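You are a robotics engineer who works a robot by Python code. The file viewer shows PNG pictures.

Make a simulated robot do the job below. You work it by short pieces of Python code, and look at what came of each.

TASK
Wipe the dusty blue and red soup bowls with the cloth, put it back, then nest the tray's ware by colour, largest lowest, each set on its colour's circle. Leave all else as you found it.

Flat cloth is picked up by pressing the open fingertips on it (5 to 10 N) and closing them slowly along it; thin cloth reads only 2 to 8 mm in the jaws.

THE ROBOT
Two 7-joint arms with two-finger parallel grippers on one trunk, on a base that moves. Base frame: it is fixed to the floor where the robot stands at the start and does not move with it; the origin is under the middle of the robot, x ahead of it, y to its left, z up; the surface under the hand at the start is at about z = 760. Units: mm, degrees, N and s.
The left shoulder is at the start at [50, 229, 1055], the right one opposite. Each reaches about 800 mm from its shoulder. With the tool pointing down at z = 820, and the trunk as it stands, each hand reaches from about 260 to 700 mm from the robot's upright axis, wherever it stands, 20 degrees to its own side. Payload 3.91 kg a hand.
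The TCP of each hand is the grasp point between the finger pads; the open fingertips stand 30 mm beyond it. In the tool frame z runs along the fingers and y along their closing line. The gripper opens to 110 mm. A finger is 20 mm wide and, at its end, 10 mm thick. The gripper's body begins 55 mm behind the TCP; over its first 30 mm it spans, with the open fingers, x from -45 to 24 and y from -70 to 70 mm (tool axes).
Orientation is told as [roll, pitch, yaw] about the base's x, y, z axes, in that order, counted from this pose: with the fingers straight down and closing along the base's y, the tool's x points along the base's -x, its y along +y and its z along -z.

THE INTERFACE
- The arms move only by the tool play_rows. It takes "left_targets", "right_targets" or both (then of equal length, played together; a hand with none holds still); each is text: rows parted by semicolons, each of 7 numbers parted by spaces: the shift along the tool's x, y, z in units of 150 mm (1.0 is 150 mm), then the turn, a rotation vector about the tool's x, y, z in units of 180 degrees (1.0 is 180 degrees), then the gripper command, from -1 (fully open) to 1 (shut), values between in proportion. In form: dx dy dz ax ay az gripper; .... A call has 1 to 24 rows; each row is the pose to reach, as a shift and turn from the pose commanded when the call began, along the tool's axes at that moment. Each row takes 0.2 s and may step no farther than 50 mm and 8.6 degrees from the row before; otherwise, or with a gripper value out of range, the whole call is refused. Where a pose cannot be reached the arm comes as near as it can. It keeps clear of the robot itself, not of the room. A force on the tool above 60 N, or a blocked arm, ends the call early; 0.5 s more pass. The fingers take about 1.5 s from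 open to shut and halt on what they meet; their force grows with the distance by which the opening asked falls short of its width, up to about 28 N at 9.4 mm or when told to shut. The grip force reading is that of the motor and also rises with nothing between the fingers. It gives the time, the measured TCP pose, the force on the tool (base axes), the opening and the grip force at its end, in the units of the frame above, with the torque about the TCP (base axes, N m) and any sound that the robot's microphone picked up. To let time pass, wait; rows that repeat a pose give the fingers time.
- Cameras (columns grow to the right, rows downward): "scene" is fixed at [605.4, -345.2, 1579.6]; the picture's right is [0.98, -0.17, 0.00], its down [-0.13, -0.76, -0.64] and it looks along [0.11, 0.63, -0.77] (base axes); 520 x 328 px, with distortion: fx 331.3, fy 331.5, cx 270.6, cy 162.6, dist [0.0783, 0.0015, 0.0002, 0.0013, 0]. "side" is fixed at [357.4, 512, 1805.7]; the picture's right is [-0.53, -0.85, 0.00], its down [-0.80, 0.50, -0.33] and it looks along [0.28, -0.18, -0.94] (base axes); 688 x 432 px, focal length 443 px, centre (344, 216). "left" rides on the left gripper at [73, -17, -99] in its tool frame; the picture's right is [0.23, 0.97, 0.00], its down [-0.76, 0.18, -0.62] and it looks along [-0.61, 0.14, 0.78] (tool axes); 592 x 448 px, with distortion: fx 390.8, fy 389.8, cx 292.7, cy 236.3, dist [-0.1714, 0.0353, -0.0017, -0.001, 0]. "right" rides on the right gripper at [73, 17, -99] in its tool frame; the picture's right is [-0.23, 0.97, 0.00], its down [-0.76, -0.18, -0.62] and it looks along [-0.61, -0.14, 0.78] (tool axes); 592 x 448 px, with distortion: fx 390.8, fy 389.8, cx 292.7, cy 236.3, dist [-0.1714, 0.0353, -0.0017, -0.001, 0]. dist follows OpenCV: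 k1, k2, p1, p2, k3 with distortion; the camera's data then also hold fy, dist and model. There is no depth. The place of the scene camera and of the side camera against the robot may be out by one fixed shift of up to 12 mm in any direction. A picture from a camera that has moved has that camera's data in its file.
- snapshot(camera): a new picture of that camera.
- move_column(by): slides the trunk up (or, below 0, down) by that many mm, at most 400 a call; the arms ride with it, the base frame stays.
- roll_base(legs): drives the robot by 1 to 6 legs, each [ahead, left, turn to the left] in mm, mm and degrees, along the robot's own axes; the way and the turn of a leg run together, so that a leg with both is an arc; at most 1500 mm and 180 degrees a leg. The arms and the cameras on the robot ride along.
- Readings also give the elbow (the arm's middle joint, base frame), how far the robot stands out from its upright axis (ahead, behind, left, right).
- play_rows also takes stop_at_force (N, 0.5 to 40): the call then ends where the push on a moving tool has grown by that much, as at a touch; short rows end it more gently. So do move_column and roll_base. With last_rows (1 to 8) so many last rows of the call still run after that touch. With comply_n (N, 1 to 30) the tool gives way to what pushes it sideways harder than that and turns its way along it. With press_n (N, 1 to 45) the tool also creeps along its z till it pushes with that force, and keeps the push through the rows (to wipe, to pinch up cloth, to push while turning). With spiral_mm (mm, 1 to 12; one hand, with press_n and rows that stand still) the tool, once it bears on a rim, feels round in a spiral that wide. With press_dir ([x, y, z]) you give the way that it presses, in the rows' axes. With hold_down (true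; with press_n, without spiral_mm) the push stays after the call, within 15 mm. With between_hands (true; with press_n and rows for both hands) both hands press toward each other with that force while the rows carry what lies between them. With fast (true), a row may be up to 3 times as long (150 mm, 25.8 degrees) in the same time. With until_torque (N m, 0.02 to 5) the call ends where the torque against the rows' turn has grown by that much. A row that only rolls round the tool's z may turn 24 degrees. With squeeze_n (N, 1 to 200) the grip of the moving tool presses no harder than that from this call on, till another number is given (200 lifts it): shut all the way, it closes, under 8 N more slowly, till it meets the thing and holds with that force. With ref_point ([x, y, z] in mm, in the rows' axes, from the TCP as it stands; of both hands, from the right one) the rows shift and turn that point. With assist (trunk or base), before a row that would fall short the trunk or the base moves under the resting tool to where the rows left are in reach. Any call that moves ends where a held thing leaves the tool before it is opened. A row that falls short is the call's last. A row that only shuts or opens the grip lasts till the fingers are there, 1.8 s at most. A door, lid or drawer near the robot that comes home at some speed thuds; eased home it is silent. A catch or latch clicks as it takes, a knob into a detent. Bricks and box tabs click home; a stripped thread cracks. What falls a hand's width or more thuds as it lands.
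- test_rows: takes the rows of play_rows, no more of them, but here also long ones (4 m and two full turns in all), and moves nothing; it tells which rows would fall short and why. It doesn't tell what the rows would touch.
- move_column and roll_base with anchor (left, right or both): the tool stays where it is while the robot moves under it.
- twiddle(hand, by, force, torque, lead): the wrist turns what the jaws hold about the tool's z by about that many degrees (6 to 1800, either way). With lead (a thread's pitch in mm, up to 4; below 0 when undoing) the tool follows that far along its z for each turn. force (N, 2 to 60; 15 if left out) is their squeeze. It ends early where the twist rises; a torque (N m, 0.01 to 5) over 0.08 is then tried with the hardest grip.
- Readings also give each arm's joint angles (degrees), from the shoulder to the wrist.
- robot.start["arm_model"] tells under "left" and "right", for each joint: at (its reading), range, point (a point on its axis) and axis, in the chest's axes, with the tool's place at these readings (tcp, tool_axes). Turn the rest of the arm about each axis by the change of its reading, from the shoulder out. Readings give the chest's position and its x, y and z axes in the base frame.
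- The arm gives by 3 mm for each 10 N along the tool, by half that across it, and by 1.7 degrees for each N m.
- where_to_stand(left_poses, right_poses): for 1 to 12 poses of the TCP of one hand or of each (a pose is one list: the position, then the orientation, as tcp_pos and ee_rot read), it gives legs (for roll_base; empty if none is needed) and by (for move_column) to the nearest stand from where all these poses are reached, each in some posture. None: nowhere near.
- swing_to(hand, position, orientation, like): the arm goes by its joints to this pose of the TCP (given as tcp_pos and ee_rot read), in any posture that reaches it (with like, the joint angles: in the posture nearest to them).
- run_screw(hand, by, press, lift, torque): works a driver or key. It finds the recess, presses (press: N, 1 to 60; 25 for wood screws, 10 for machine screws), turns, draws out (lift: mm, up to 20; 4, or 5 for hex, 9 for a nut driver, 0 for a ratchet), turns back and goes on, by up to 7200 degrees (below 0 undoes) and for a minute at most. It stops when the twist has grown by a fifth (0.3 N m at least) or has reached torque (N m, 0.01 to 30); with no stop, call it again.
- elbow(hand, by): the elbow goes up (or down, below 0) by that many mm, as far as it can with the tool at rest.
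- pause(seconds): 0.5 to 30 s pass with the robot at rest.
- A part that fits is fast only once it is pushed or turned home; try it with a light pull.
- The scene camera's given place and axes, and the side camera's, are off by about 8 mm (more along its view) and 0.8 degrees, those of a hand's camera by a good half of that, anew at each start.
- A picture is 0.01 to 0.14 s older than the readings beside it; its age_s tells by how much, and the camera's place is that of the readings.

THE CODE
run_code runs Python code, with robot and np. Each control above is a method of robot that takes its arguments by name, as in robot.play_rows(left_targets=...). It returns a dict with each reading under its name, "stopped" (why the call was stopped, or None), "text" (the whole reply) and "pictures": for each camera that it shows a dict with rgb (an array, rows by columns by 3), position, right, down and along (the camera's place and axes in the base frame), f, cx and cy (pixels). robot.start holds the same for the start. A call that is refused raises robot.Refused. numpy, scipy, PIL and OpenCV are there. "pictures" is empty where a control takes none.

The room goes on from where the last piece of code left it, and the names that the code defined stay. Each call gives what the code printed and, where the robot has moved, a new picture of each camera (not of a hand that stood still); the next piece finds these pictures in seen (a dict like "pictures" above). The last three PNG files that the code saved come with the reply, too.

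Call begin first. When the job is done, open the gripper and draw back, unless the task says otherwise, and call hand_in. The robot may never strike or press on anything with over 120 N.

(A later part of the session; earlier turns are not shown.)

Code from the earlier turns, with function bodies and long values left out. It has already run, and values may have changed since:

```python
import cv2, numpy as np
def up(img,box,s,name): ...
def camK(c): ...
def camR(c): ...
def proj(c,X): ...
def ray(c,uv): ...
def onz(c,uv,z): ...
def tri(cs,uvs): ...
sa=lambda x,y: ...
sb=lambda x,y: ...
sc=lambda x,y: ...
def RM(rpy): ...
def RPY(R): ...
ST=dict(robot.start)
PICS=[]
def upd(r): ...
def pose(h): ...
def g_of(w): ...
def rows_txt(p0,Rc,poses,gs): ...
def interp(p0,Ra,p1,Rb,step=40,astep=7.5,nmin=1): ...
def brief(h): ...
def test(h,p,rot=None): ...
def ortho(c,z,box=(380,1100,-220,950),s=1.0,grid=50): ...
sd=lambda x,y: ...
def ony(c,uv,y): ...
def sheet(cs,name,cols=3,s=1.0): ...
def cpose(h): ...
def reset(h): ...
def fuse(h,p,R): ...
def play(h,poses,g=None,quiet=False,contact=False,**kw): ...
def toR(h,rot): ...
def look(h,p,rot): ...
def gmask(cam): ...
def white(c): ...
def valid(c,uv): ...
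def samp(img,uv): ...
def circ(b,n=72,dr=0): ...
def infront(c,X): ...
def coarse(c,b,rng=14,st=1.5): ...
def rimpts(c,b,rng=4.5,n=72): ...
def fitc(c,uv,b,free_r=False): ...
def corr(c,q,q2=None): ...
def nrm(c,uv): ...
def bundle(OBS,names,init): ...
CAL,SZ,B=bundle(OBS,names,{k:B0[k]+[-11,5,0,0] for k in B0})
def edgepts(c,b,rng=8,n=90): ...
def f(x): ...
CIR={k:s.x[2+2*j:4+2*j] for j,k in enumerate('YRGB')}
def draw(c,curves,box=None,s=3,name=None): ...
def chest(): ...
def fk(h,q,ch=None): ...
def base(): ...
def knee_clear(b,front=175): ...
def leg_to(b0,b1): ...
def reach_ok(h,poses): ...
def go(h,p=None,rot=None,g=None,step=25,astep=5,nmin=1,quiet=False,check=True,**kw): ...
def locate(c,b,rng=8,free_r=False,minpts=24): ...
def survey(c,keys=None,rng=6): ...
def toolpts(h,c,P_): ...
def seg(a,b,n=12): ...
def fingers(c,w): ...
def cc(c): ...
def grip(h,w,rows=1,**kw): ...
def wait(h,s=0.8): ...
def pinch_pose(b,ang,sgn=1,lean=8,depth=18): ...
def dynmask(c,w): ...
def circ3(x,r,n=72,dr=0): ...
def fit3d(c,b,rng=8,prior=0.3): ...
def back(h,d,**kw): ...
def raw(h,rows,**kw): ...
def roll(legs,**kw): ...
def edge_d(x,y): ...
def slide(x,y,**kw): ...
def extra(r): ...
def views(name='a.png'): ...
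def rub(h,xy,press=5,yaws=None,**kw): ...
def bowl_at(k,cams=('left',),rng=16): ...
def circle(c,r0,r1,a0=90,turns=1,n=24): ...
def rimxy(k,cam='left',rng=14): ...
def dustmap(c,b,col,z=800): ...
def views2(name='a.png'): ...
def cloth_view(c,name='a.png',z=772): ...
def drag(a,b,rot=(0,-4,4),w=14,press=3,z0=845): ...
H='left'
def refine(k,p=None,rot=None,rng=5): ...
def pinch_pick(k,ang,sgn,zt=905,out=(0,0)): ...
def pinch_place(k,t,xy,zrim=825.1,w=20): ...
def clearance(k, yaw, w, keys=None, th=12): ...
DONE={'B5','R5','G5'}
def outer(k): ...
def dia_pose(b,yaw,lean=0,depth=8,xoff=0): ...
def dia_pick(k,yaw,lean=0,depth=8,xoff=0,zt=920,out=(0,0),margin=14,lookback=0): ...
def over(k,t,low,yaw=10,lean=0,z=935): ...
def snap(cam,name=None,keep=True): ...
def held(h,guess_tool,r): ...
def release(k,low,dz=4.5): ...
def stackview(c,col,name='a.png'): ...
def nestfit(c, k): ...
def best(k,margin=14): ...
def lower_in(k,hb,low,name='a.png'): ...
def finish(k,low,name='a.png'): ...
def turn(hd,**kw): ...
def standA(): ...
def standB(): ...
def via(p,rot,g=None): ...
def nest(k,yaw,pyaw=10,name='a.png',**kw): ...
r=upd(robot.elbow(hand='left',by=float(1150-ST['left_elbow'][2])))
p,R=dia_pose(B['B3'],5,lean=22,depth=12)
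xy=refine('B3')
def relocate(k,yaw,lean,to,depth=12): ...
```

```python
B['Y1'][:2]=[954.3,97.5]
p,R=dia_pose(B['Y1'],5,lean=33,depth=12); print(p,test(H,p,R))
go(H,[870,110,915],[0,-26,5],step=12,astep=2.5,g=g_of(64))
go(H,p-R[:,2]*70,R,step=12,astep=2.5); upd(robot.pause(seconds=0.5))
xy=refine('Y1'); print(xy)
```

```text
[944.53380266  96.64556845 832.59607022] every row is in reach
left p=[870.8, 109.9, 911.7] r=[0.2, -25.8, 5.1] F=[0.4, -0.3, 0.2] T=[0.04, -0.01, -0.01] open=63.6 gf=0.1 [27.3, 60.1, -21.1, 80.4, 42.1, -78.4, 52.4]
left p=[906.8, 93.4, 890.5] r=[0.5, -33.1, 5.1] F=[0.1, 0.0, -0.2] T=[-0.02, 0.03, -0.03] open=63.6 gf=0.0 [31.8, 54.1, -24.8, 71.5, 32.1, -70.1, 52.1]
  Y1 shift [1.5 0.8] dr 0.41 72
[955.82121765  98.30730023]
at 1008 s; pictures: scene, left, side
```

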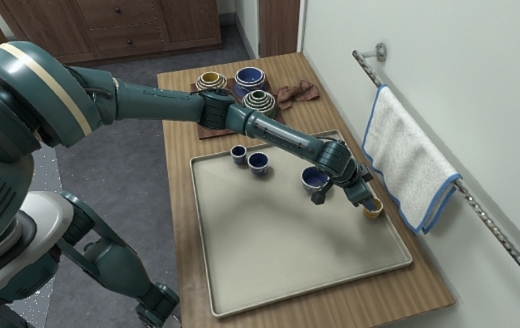

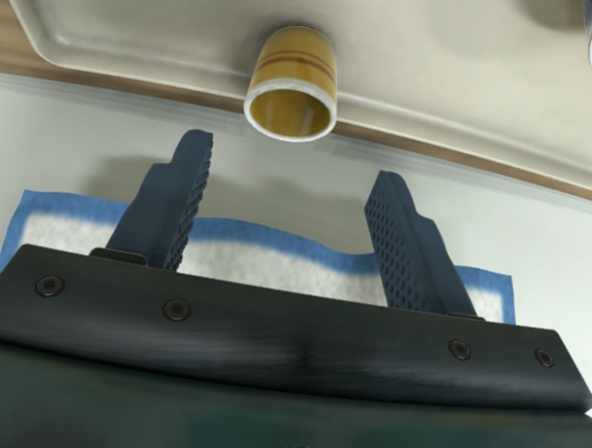

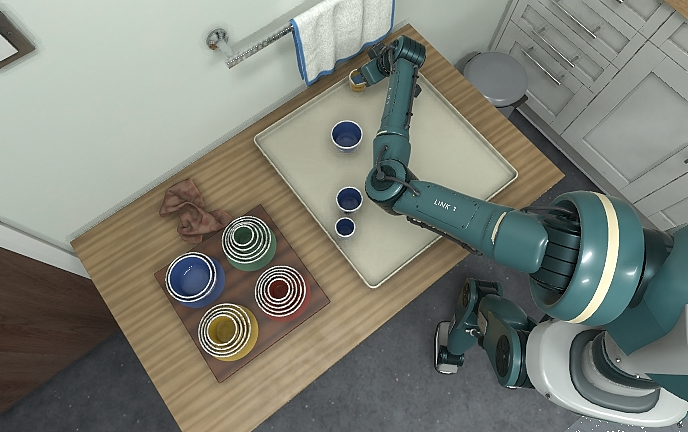

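```python
B['Y1'][:2]=[954.8,98]
relocate('Y1',5,33,(845,95))
go(H,[830,95,935],[0,0,5],step=10,astep=2.5,g=-1)
```

```text
left p=[945.2, 98.6, 833.7] r=[0.5, -33.0, 5.0] F=[0.3, -0.8, -0.4] T=[0.02, -0.01, -0.05] open=63.6 gf=0.0 [39.3, 45.5, -27.2, 48.3, 29.4, -57.1, 43.5]
grip left p=[945.2, 98.5, 833.7] r=[0.5, -33.0, 5.0] F=[0.0, -0.5, -0.3] T=[0.05, -0.02, 0.02] open=46.7 gf=28.0
rest left p=[943.4, 97.8, 841.5] r=[0.5, -33.0, 5.0] F=[0.4, 0.7, -1.8] T=[-0.01, 0.0, 0.01] open=46.7 gf=28.0
left p=[835.5, 94.0, 842.9] r=[0.5, -33.0, 5.0] F=[0.2, 0.4, -1.8] T=[-0.01, 0.03, -0.01] open=46.7 gf=27.8 [15.6, 56.8, -23.2, 86.8, 28.1, -69.1, 66.1]
held (array([842. ,  97.1, 828.8]), array([-1.1, -0.5]), 28, 0.06) in tool [ 2.1  0.6 16.9]
  ! stopped in row 15 (left hand): the force on the tool changed by as much as was asked; the commanded pose now lies on the row's line, as far along as the tool got []
left p=[836.0, 93.6, 832.5] r=[0.5, -33.0, 5.0] F=[-0.3, -0.5, 0.7] T=[0.02, -0.02, -0.01] open=46.7 gf=27.3 [15.7, 55.6, -23.7, 85.1, 27.1, -67.8, 66.0]
grip left p=[836.0, 93.7, 832.4] r=[0.5, -33.0, 5.0] F=[0.3, -0.3, 0.3] T=[0.03, 0.01, -0.03] open=62.6 gf=0.0
left p=[819.5, 93.3, 925.5] r=[0.5, -33.0, 5.0] F=[0.0, 0.6, -0.1] T=[-0.03, 0.01, -0.01] open=62.6 gf=0.1 [15.9, 63.4, -17.9, 99.0, 34.4, -80.3, 66.9]
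left p=[828.1, 94.8, 935.7] r=[0.0, 0.0, 5.1] F=[0.4, 0.7, 0.0] T=[0.01, -0.02, 0.03] open=110.1 gf=0.1 [39.3, 54.9, -20.2, 69.5, 56.0, -101.3, 43.2]
at 1029 s; pictures: scene, left, side
```

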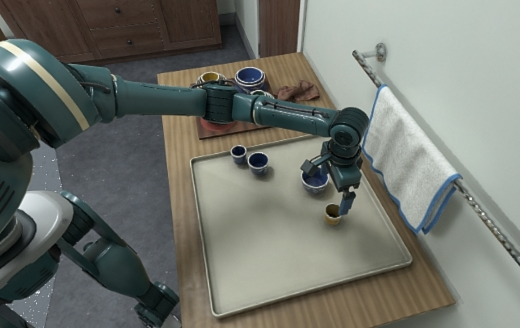

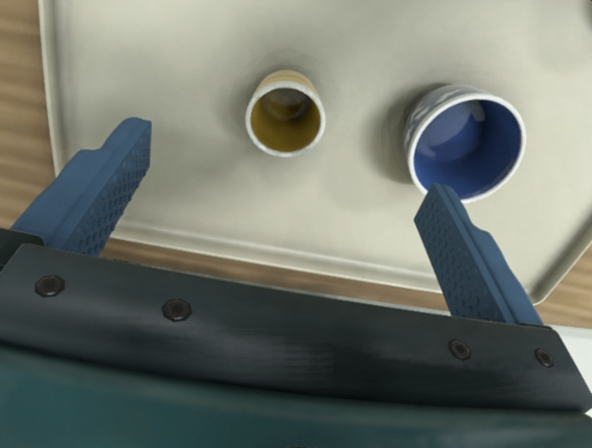

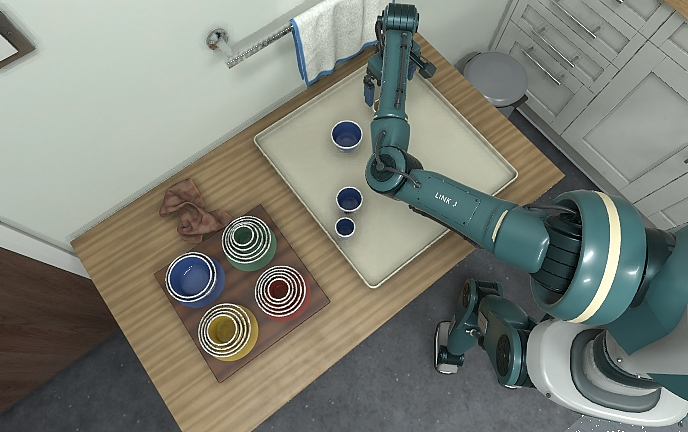

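```python
print(ST['left_elbow'])
r=upd(robot.elbow(hand='left',by=float(1175-ST['left_elbow'][2]))); reset(H); print(r['stopped'],extra(r),ST['left_elbow'],ST['left_joint angles'])
B['Y1'][:2]=refine('Y1',rng=6)
t=dia_pick('Y1',5,zt=None)
p,R=cpose(H); go(H,[p[0],p[1],900],step=10,quiet=True); go(H,[770,120,955],step=15)
standA()
hb=over('Y1',t,'Y2',10,z=962)
lower_in('Y1',hb,'Y2','a.png')
```

```text
[584.1, 263.8, 1076.5]
None [] [604.3, 290.9, 1173.3] [73.7, 68.5, -82.4, 69.5, 87.0, -80.7, 50.0]
  Y1 shift [-0.8  1.9] dr 0.02 70
Y1 clearance (np.float64(35.7), 'B3')
left p=[843.3, 95.9, 929.7] r=[-0.3, 0.5, 4.8] F=[-1.0, 0.5, 0.4] T=[-0.02, 0.0, 0.0] open=110.1 gf=0.1 [73.3, 65.9, -81.8, 63.5, 87.6, -80.8, 46.1]
  Y1 shift [-0.7 -0.3] dr -0.03 72
left p=[843.7, 97.3, 840.4] r=[0.0, 0.2, 4.9] F=[-0.7, -0.2, 0.5] T=[-0.03, -0.03, 0.01] open=62.9 gf=0.0 [63.3, 59.6, -81.8, 53.8, 88.2, -70.1, 42.5]
grip left p=[843.7, 97.2, 840.3] r=[0.0, 0.2, 4.9] F=[0.2, -0.8, 0.5] T=[-0.02, 0.0, 0.01] open=46.7 gf=28.0
rest left p=[845.2, 96.1, 849.6] r=[0.0, 0.2, 4.9] F=[-0.3, -0.4, -1.1] T=[0.02, 0.01, 0.0] open=46.7 gf=27.8
left p=[769.9, 119.5, 953.9] r=[-0.1, 0.1, 4.9] F=[-0.5, -0.4, -0.5] T=[-0.02, 0.01, -0.02] open=46.7 gf=27.9 [72.2, 80.4, -80.7, 90.0, 87.2, -81.8, 58.5]
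base [109.1 190.1 -44.1] knee clear 52.0 None [] 1206.6
left p=[556.1, 694.0, 962.4] r=[0.0, 0.0, 9.9] F=[-0.6, 0.2, 0.0] T=[-0.02, -0.02, 0.02] open=46.7 gf=27.5 [74.1, 142.0, -103.3, 91.7, 102.7, -66.9, -0.4]
held (array([556.3, 696.1, 937.5]), array([-2.1, -1.3]), 36, 0.1) in tool [-0.9  1.2 23.5]
 lower Y2 (array([-0.7,  0.3]), 47, 0.11)
  ! stopped in row 10 (left hand): the force on the tool changed by as much as was asked; the commanded pose now lies on the row's line, as far along as the tool got []
 touch at [555.7, 692.0, 876.4] expected z 876.4 [0.1, -0.8, -0.1] [82.6, 136.9, -117.6, 87.0, 98.2, -57.9, 0.5]
grip left p=[556.3, 693.0, 876.6] r=[0.0, 0.0, 9.9] F=[-0.5, 0.6, -0.3] T=[-0.02, -0.03, 0.01] open=55.7 gf=0.1
 nested Y1 [556.3 694.4 853.9  22.6] (72, 0.02) in [555.7 693.9 849.2  30.5] (72, 0.08) diff [0.6 0.5 4.7]
at 1061 s; pictures: scene, right, left, side, a.png
```

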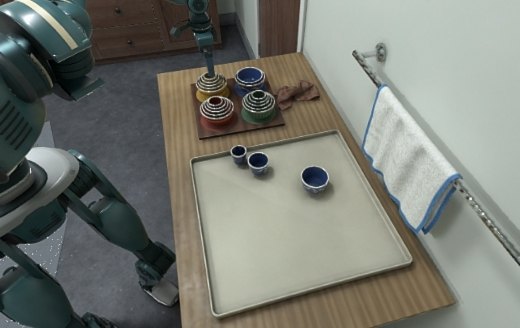

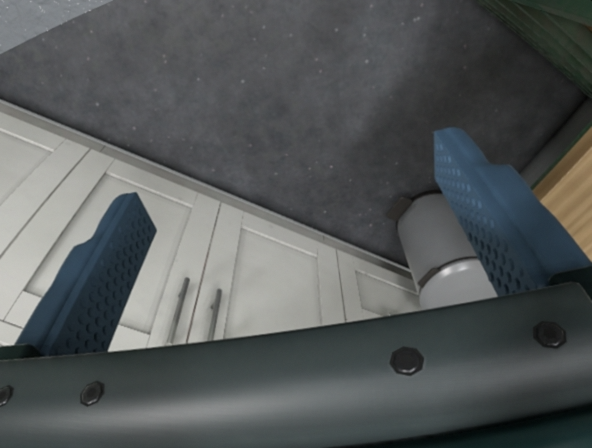

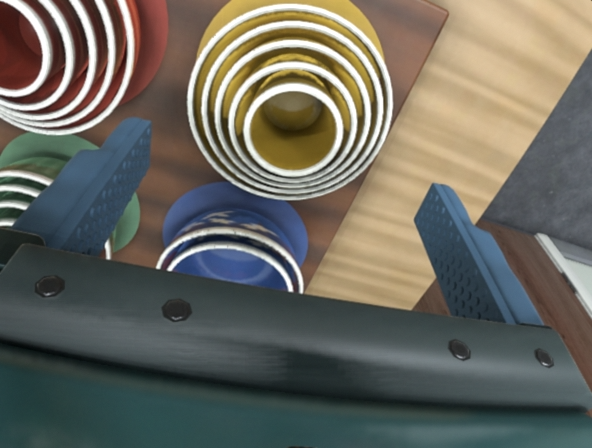

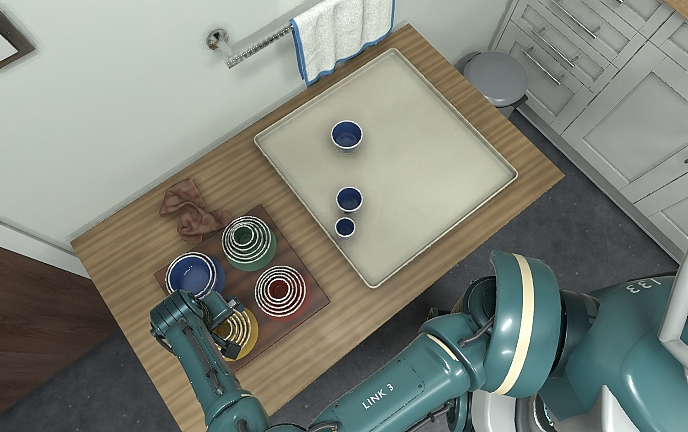

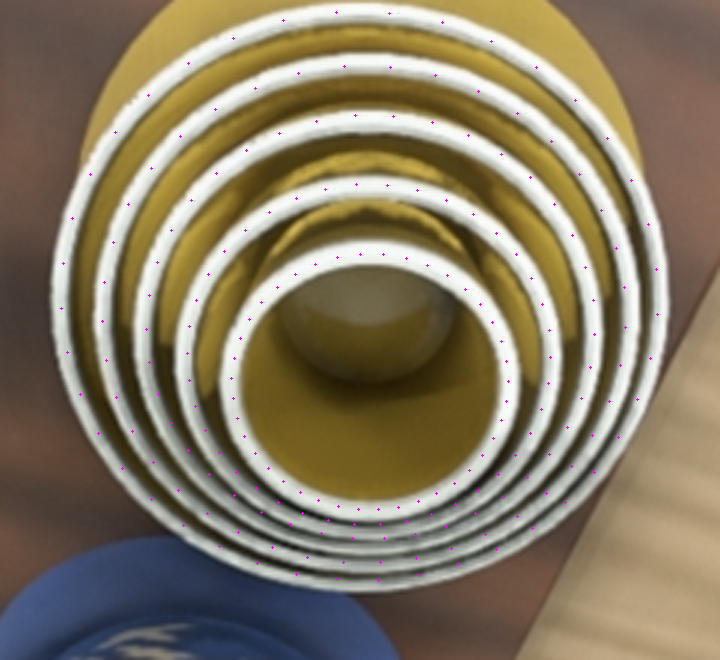

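```python
nest('B3',-10,25,'a.png')
best('B2')
```

```text
B3 clearance (np.float64(122.2), 'B2')
left p=[824.6, 214.9, 928.6] r=[0.0, 0.1, -9.9] F=[0.9, 0.0, 0.4] T=[0.01, -0.01, 0.0] open=109.6 gf=0.0 [74.7, 63.5, -82.8, 64.0, 86.7, -81.3, 34.5]
  B3 shift [-1.1  0.1] dr -0.02 72
left p=[826.0, 214.9, 839.7] r=[0.0, 0.1, -9.9] F=[-0.4, -0.1, 0.3] T=[-0.03, -0.01, 0.05] open=94.9 gf=0.1 [64.8, 57.6, -82.6, 54.7, 87.1, -70.9, 30.9]
grip left p=[826.0, 214.8, 839.7] r=[0.0, 0.0, -9.9] F=[-1.2, 0.3, -0.5] T=[-0.03, -0.01, 0.01] open=77.6 gf=27.7
rest left p=[824.4, 213.9, 851.4] r=[0.0, 0.1, -9.9] F=[0.0, -0.2, -0.6] T=[0.0, 0.02, 0.02] open=77.6 gf=27.1
left p=[700.9, 702.3, 954.9] r=[0.2, -0.2, 25.0] F=[0.1, 0.5, -0.2] T=[0.04, -0.03, 0.0] open=77.6 gf=28.0 [72.9, 114.7, -100.5, 58.2, 110.4, -71.8, 8.6]
held (array([699.9, 704. , 931.2]), array([-0.6, -0.8]), 48, 0.07) in tool [ 0.2  0.9 23.3]
 lower B4 (array([-0.9,  1.3]), 30, 0.09)
  ! stopped in row 11 (left hand): the force on the tool changed by as much as was asked; the commanded pose now lies on the row's line, as far along as the tool got []
 touch at [702.1, 702.0, 863.8] expected z 863.1 [0.5, -0.4, -0.4] [84.5, 106.4, -127.7, 50.1, 121.9, -59.3, 3.3]
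grip left p=[702.0, 702.5, 863.5] r=[-0.1, -0.2, 24.8] F=[-0.2, -0.5, -0.2] T=[0.01, -0.01, -0.01] open=86.6 gf=0.1
 nested B3 [701.3 704.3 839.9  38.5] (72, 0.04) in [699.9 704.8 834.4  46.5] (72, 0.09) diff [ 1.4 -0.5  5.5]
B2 [(-60, 35.1), (-45, 45.6), (-30, 41.5), (-15, 30.9), (0, 20.1), (15, 7.2), (30, -3.0), (45, -4.3), (60, -5.0), (75, 0.3)]
at 1092 s; pictures: scene, left, side, a.png
```

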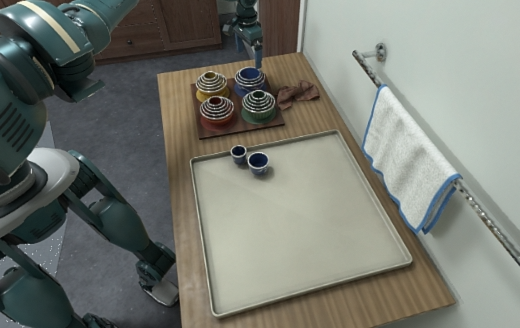

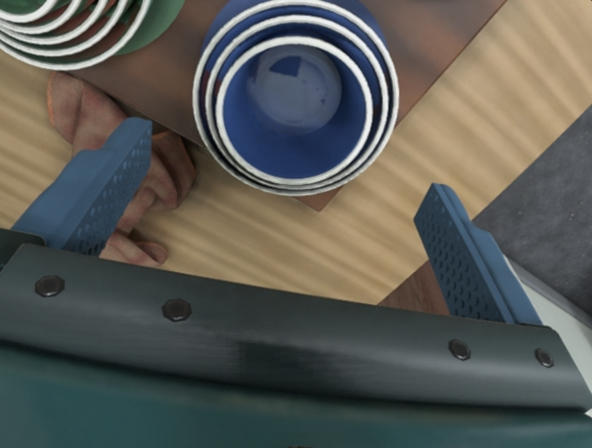

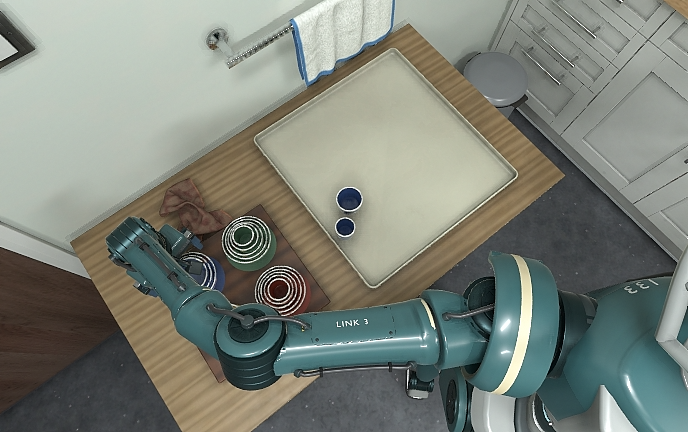

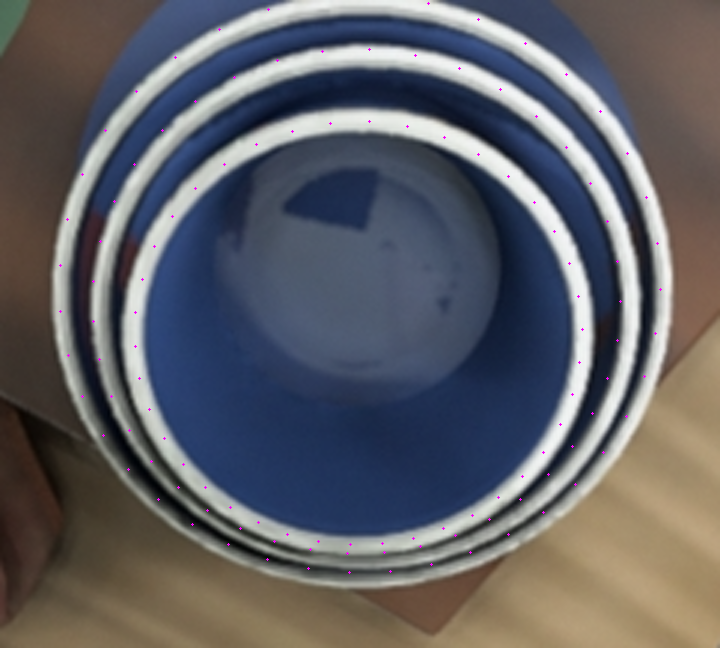

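```python
B['B3'][:2]=[701.3,703.3]
nest('B2',-20,25,'a.png')
nest('B1',0,25,'b.png')
```

```text
B2 clearance (np.float64(34.5), 'B1')
left p=[673.2, 302.7, 930.0] r=[-0.1, 0.0, -20.0] F=[-0.3, 1.4, -0.5] T=[-0.01, 0.03, -0.03] open=109.7 gf=0.1 [64.3, 94.4, -81.3, 110.9, 85.7, -73.4, 41.4]
  B2 shift [1.8 0.5] dr 0.01 72
left p=[674.4, 301.6, 840.7] r=[-0.1, 0.0, -20.0] F=[-0.3, 0.2, -0.5] T=[-0.01, -0.01, 0.0] open=78.5 gf=0.0 [55.8, 87.6, -87.4, 103.7, 80.3, -59.7, 42.8]
grip left p=[674.3, 301.7, 840.6] r=[-0.1, 0.0, -20.0] F=[0.5, -0.6, 0.0] T=[-0.01, -0.01, -0.03] open=61.1 gf=28.1
rest left p=[674.4, 303.2, 851.5] r=[-0.1, 0.0, -20.0] F=[0.4, -0.2, -2.2] T=[0.0, 0.0, 0.01] open=61.1 gf=28.8
left p=[700.8, 703.1, 951.8] r=[0.2, -0.2, 25.1] F=[-0.3, 0.4, -1.0] T=[-0.01, 0.0, -0.01] open=61.1 gf=27.9 [72.9, 114.2, -101.4, 57.7, 111.1, -71.3, 8.5]
held (array([700.8, 703.9, 928.1]), array([-1.6, -1.4]), 42, 0.06) in tool [ 0.1  1.  24.1]
 lower B3 (array([-0.2, -0.1]), 43, 0.1)
  ! stopped in row 10 (left hand): the force on the tool changed by as much as was asked; the commanded pose now lies on the row's line, as far along as the tool got []
 touch at [703.7, 702.1, 871.0] expected z 869.7 [0.3, 0.5, 0.5] [82.8, 106.7, -125.4, 50.6, 121.4, -60.0, 4.0]
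grip left p=[703.3, 701.7, 871.7] r=[-0.2, 0.1, 25.1] F=[-0.3, 0.0, 0.5] T=[0.0, 0.0, 0.0] open=70.4 gf=0.0
 nested B2 [700.  703.7 846.3  30.5] (72, 0.03) in [699.  703.8 840.8  38.5] (72, 0.08) diff [ 1.  -0.2  5.5]
B1 clearance (1000000000.0, None)
left p=[618.2, 349.3, 929.4] r=[0.1, -0.1, -0.1] F=[0.4, 0.0, 0.6] T=[-0.01, -0.06, 0.0] open=110.2 gf=0.0 [60.9, 107.3, -84.2, 123.2, 84.6, -67.0, 61.4]
  B1 shift [-0.3  0.7] dr -0.02 72
left p=[617.8, 349.5, 839.3] r=[0.0, 0.0, -0.1] F=[0.6, -0.3, -0.2] T=[-0.01, -0.02, 0.0] open=63.1 gf=0.0 [53.4, 98.3, -93.2, 115.6, 75.7, -52.5, 66.1]
grip left p=[617.8, 349.6, 839.3] r=[0.1, 0.0, -0.1] F=[-0.3, 0.2, -0.6] T=[0.03, 0.01, -0.02] open=45.5 gf=28.3
rest left p=[617.7, 349.8, 851.3] r=[0.0, 0.0, -0.1] F=[0.4, -0.9, -0.4] T=[0.0, 0.03, -0.02] open=45.5 gf=28.0
left p=[699.6, 703.9, 956.4] r=[0.0, 0.2, 24.9] F=[-1.0, -0.1, -0.3] T=[-0.01, 0.04, 0.02] open=45.5 gf=27.9 [73.7, 114.1, -101.3, 57.0, 110.6, -72.5, 8.0]
held (array([700.2, 706.4, 935.4]), array([-1.6, -1.3]), 35, 0.06) in tool [-1.   1.1 22.2]
 lower B2 (array([ 1.6, -0. ]), 45, 0.18)
  ! stopped in row 10 (left hand): the force on the tool changed by as much as was asked; the commanded pose now lies on the row's line, as far along as the tool got []
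 touch at [700.3, 703.4, 875.7] expected z 876.3 [0.9, -0.6, 0.0] [83.4, 107.4, -124.6, 50.9, 120.0, -61.1, 3.9]
grip left p=[700.2, 703.5, 875.7] r=[0.1, 0.1, 24.9] F=[0.3, -0.5, -0.7] T=[0.0, 0.0, -0.03] open=54.6 gf=0.1
 nested B1 [700.1 704.2 854.   22.6] (72, 0.02) in [700.5 702.9 849.3  30.5] (72, 0.05) diff [-0.4  1.3  4.8]
at 1148 s; pictures: scene, side, a.png, b.png
```

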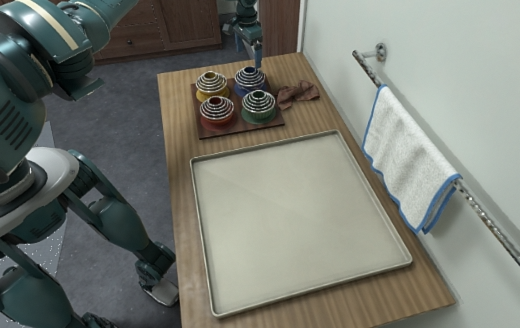

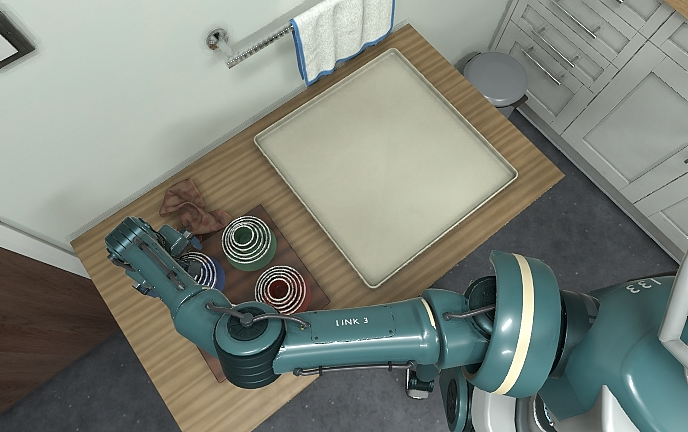

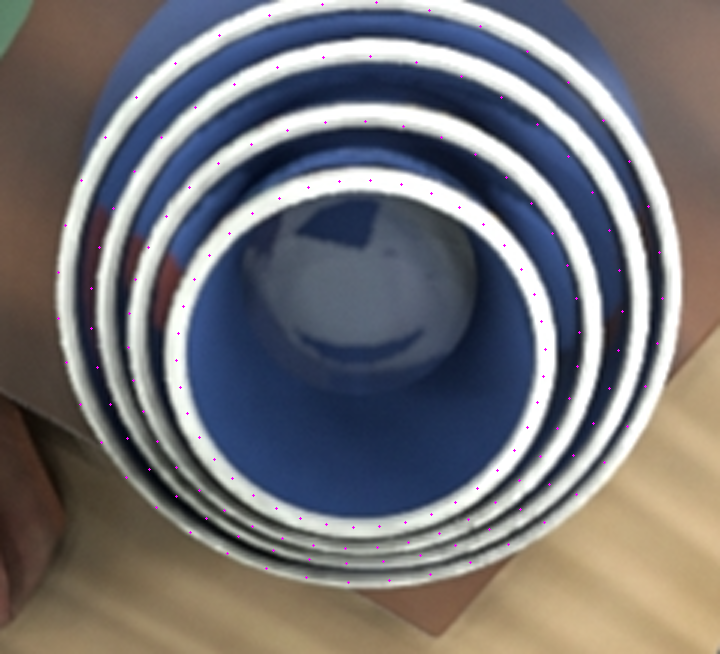

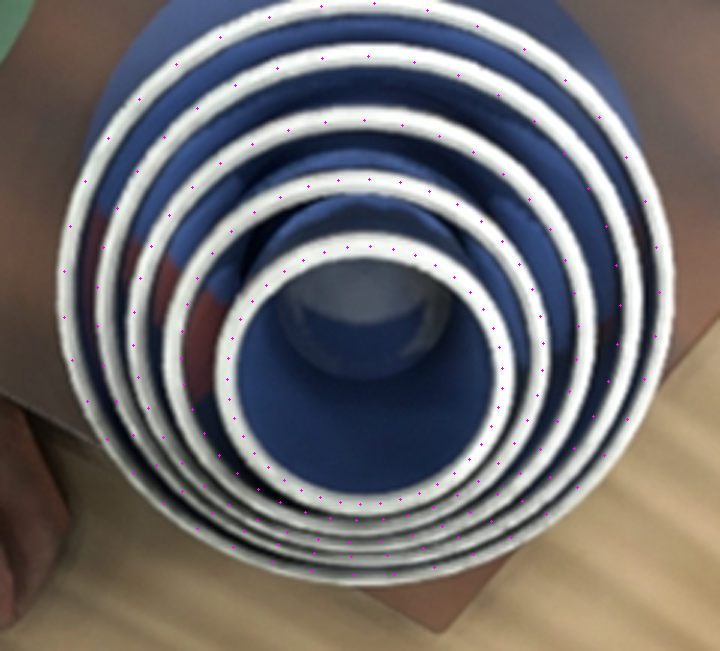

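```python
go(H,[690,690,990],quiet=True)
c1=look(H,[600,625,1010],[0,0,5])
for col in 'YRGB':
    r=nestfit(cc(c1),col+'1'); print(col,'top cup',r[0][:3].round(1),r[1:],'circle',CIR[col].round(1))
go(H,[600,400,1010],[0,0,-20],quiet=True); go(H,[520,170,1010],[0,0,-44],quiet=True)
slide(-110,190); wait(H,2); print(brief('right'))
s=snap('side'); d=snap('scene')
diff=np.abs(s['rgb'].astype(int)-PICS[3]['rgb'].astype(int)).max(2).clip(0,85).astype(np.uint8)*3
sheet([s['rgb'],np.dstack([diff]*3)],'a.png',2,1.3)
sheet([cv2.resize(d['rgb'][55:150,180:335],None,fx=6,fy=6,interpolation=cv2.INTER_CUBIC),cv2.resize(s['rgb'][170:390,140:340],None,fx=3.5,fy=3.5,interpolation=cv2.INTER_CUBIC)],'b.png',2)
up(c1['rgb'],(60,0,540,320),2.5,'c.png')
```

```text
left p=[600.4, 623.6, 1007.9] r=[-0.2, 0.0, 5.1] F=[0.3, 0.3, 0.8] T=[0.02, -0.02, 0.03] open=109.8 gf=0.1
Y top cup [557.1 694.3 852.9] (72, 0.04) circle [557.2 693.4]
R top cup [565.7 551.  853.8] (26, 0.02) circle [567.3 549.3]
G top cup [712.2 559.2 855.2] (50, 0.18) circle [711.2 559.2]
B top cup [702.3 703.7 852.3] (62, 0.09) circle [701.2 703.1]
base [-108.7  192.4  -44. ] knee clear 270.0 None [] 1201.6
rest left p=[301.7, 171.1, 1011.3] r=[0.1, -0.3, -43.8] F=[0.7, 0.7, -0.6] T=[0.0, -0.01, 0.01] open=109.8 gf=0.0
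right p=[-78.5, -208.3, 998.3] r=[0.0, -0.1, -43.8] F=[-0.6, 0.5, 0.4] T=[0.0, -0.02, 0.0] open=109.8 gf=0.1
at 1160 s; pictures: scene, right, left, side, a.png, b.png, c.png
```

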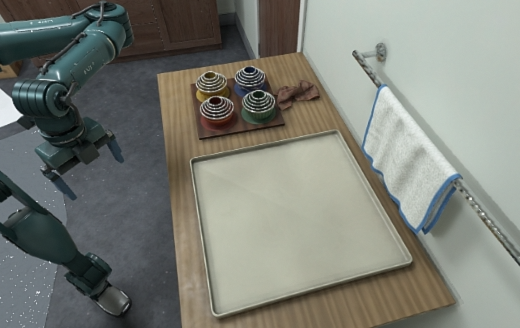

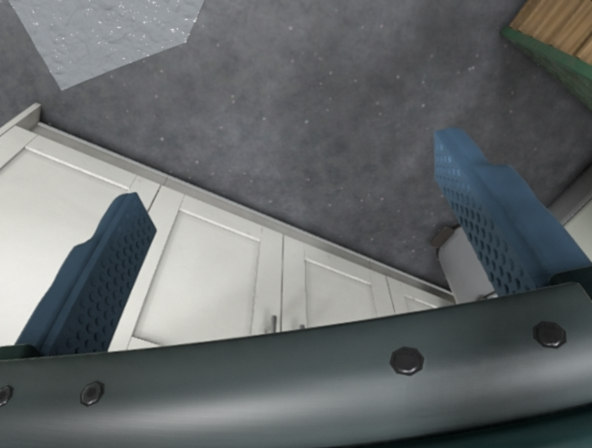

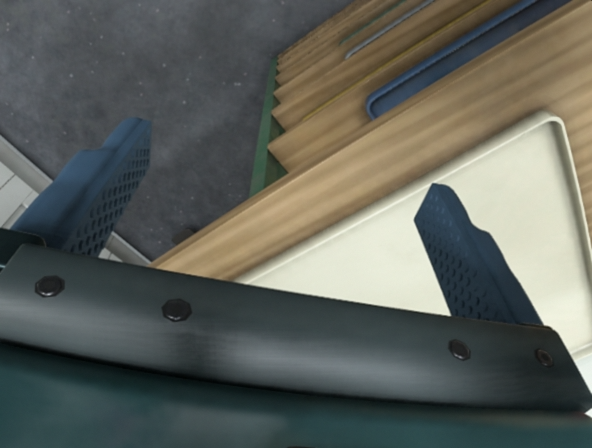

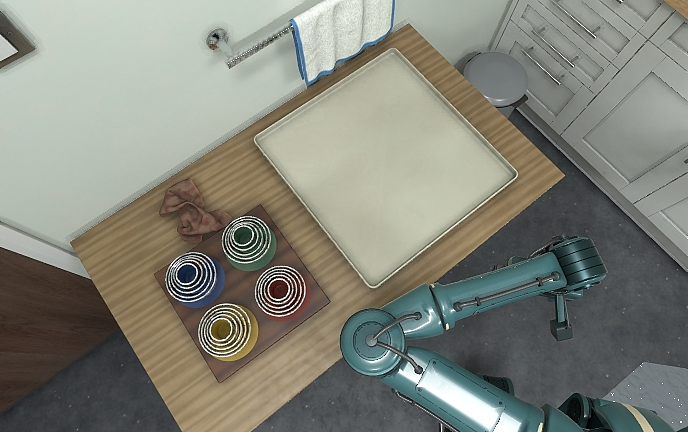

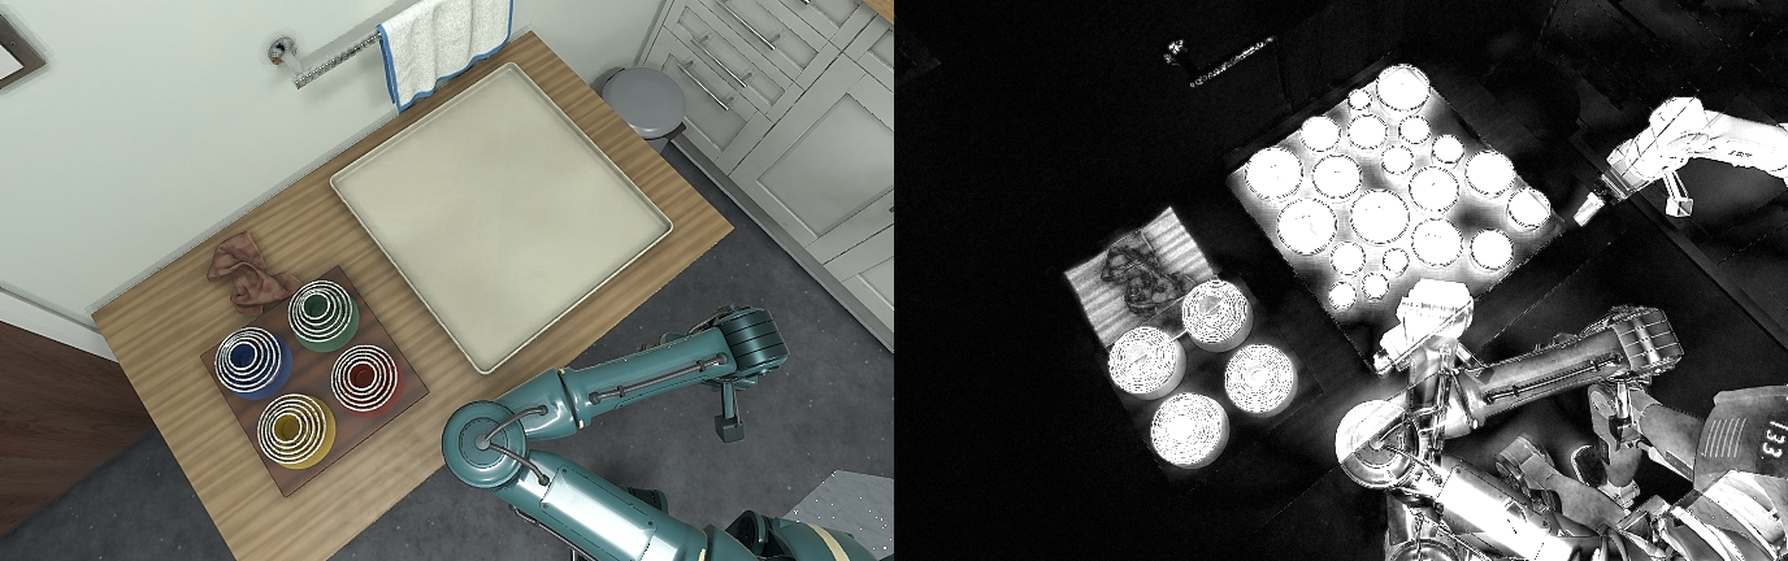

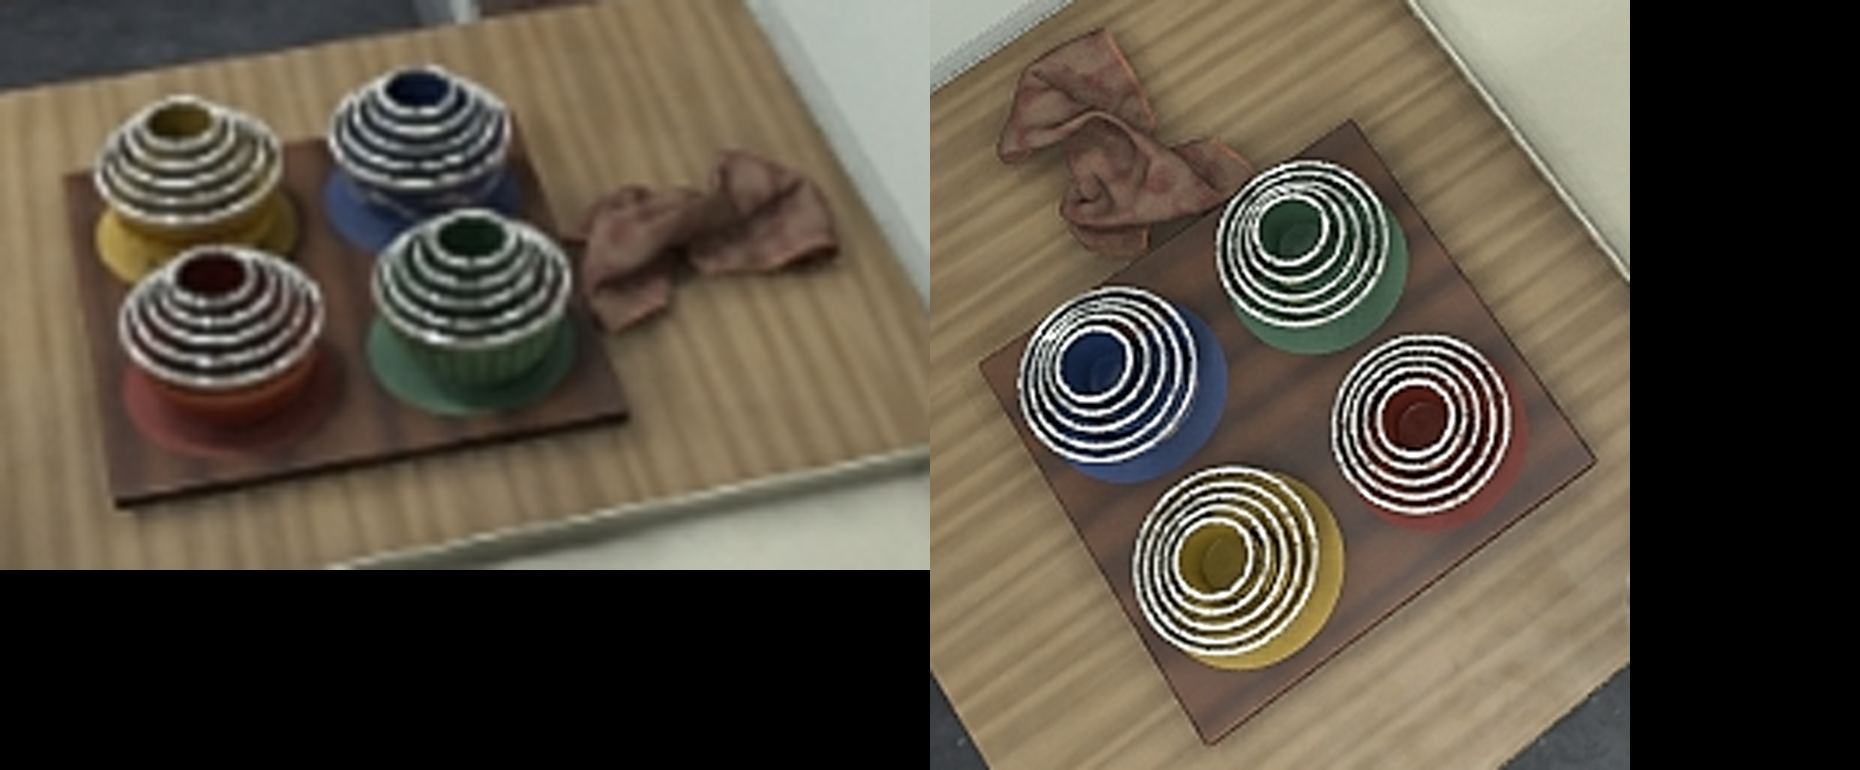

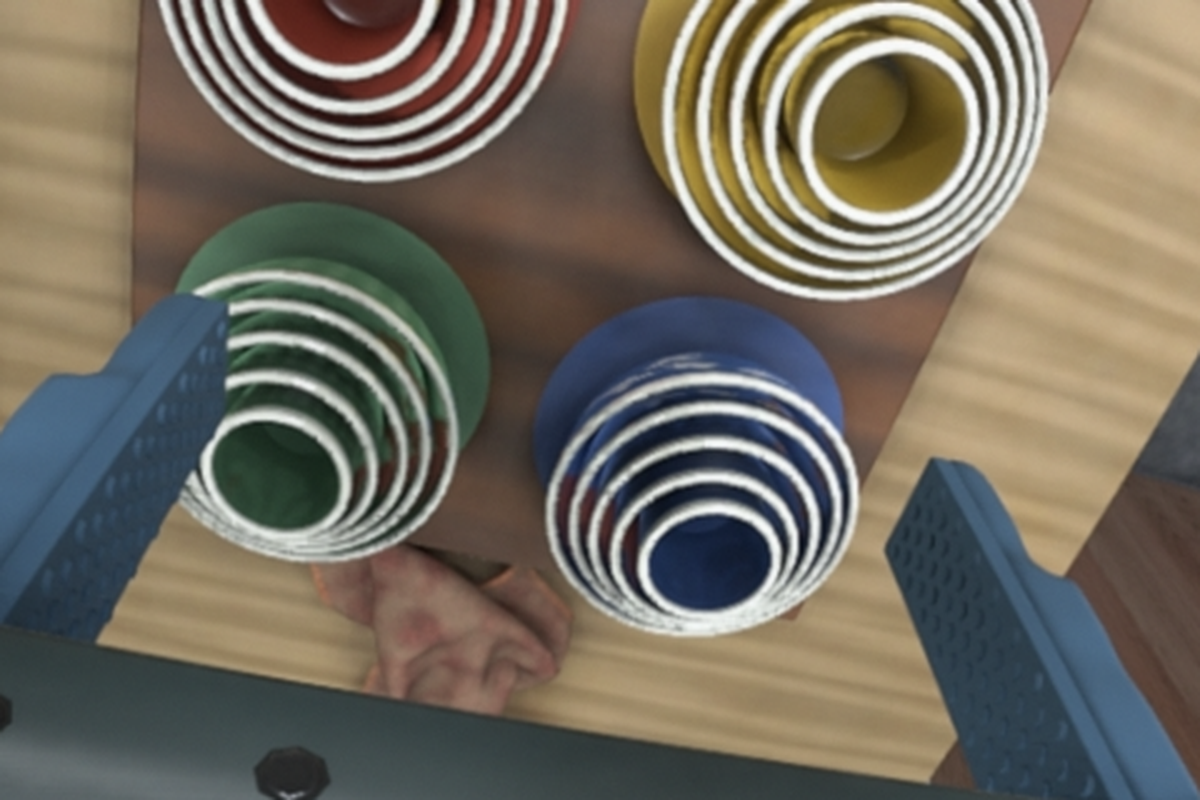

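Request:
hand_in()

```text
Handed in.
```

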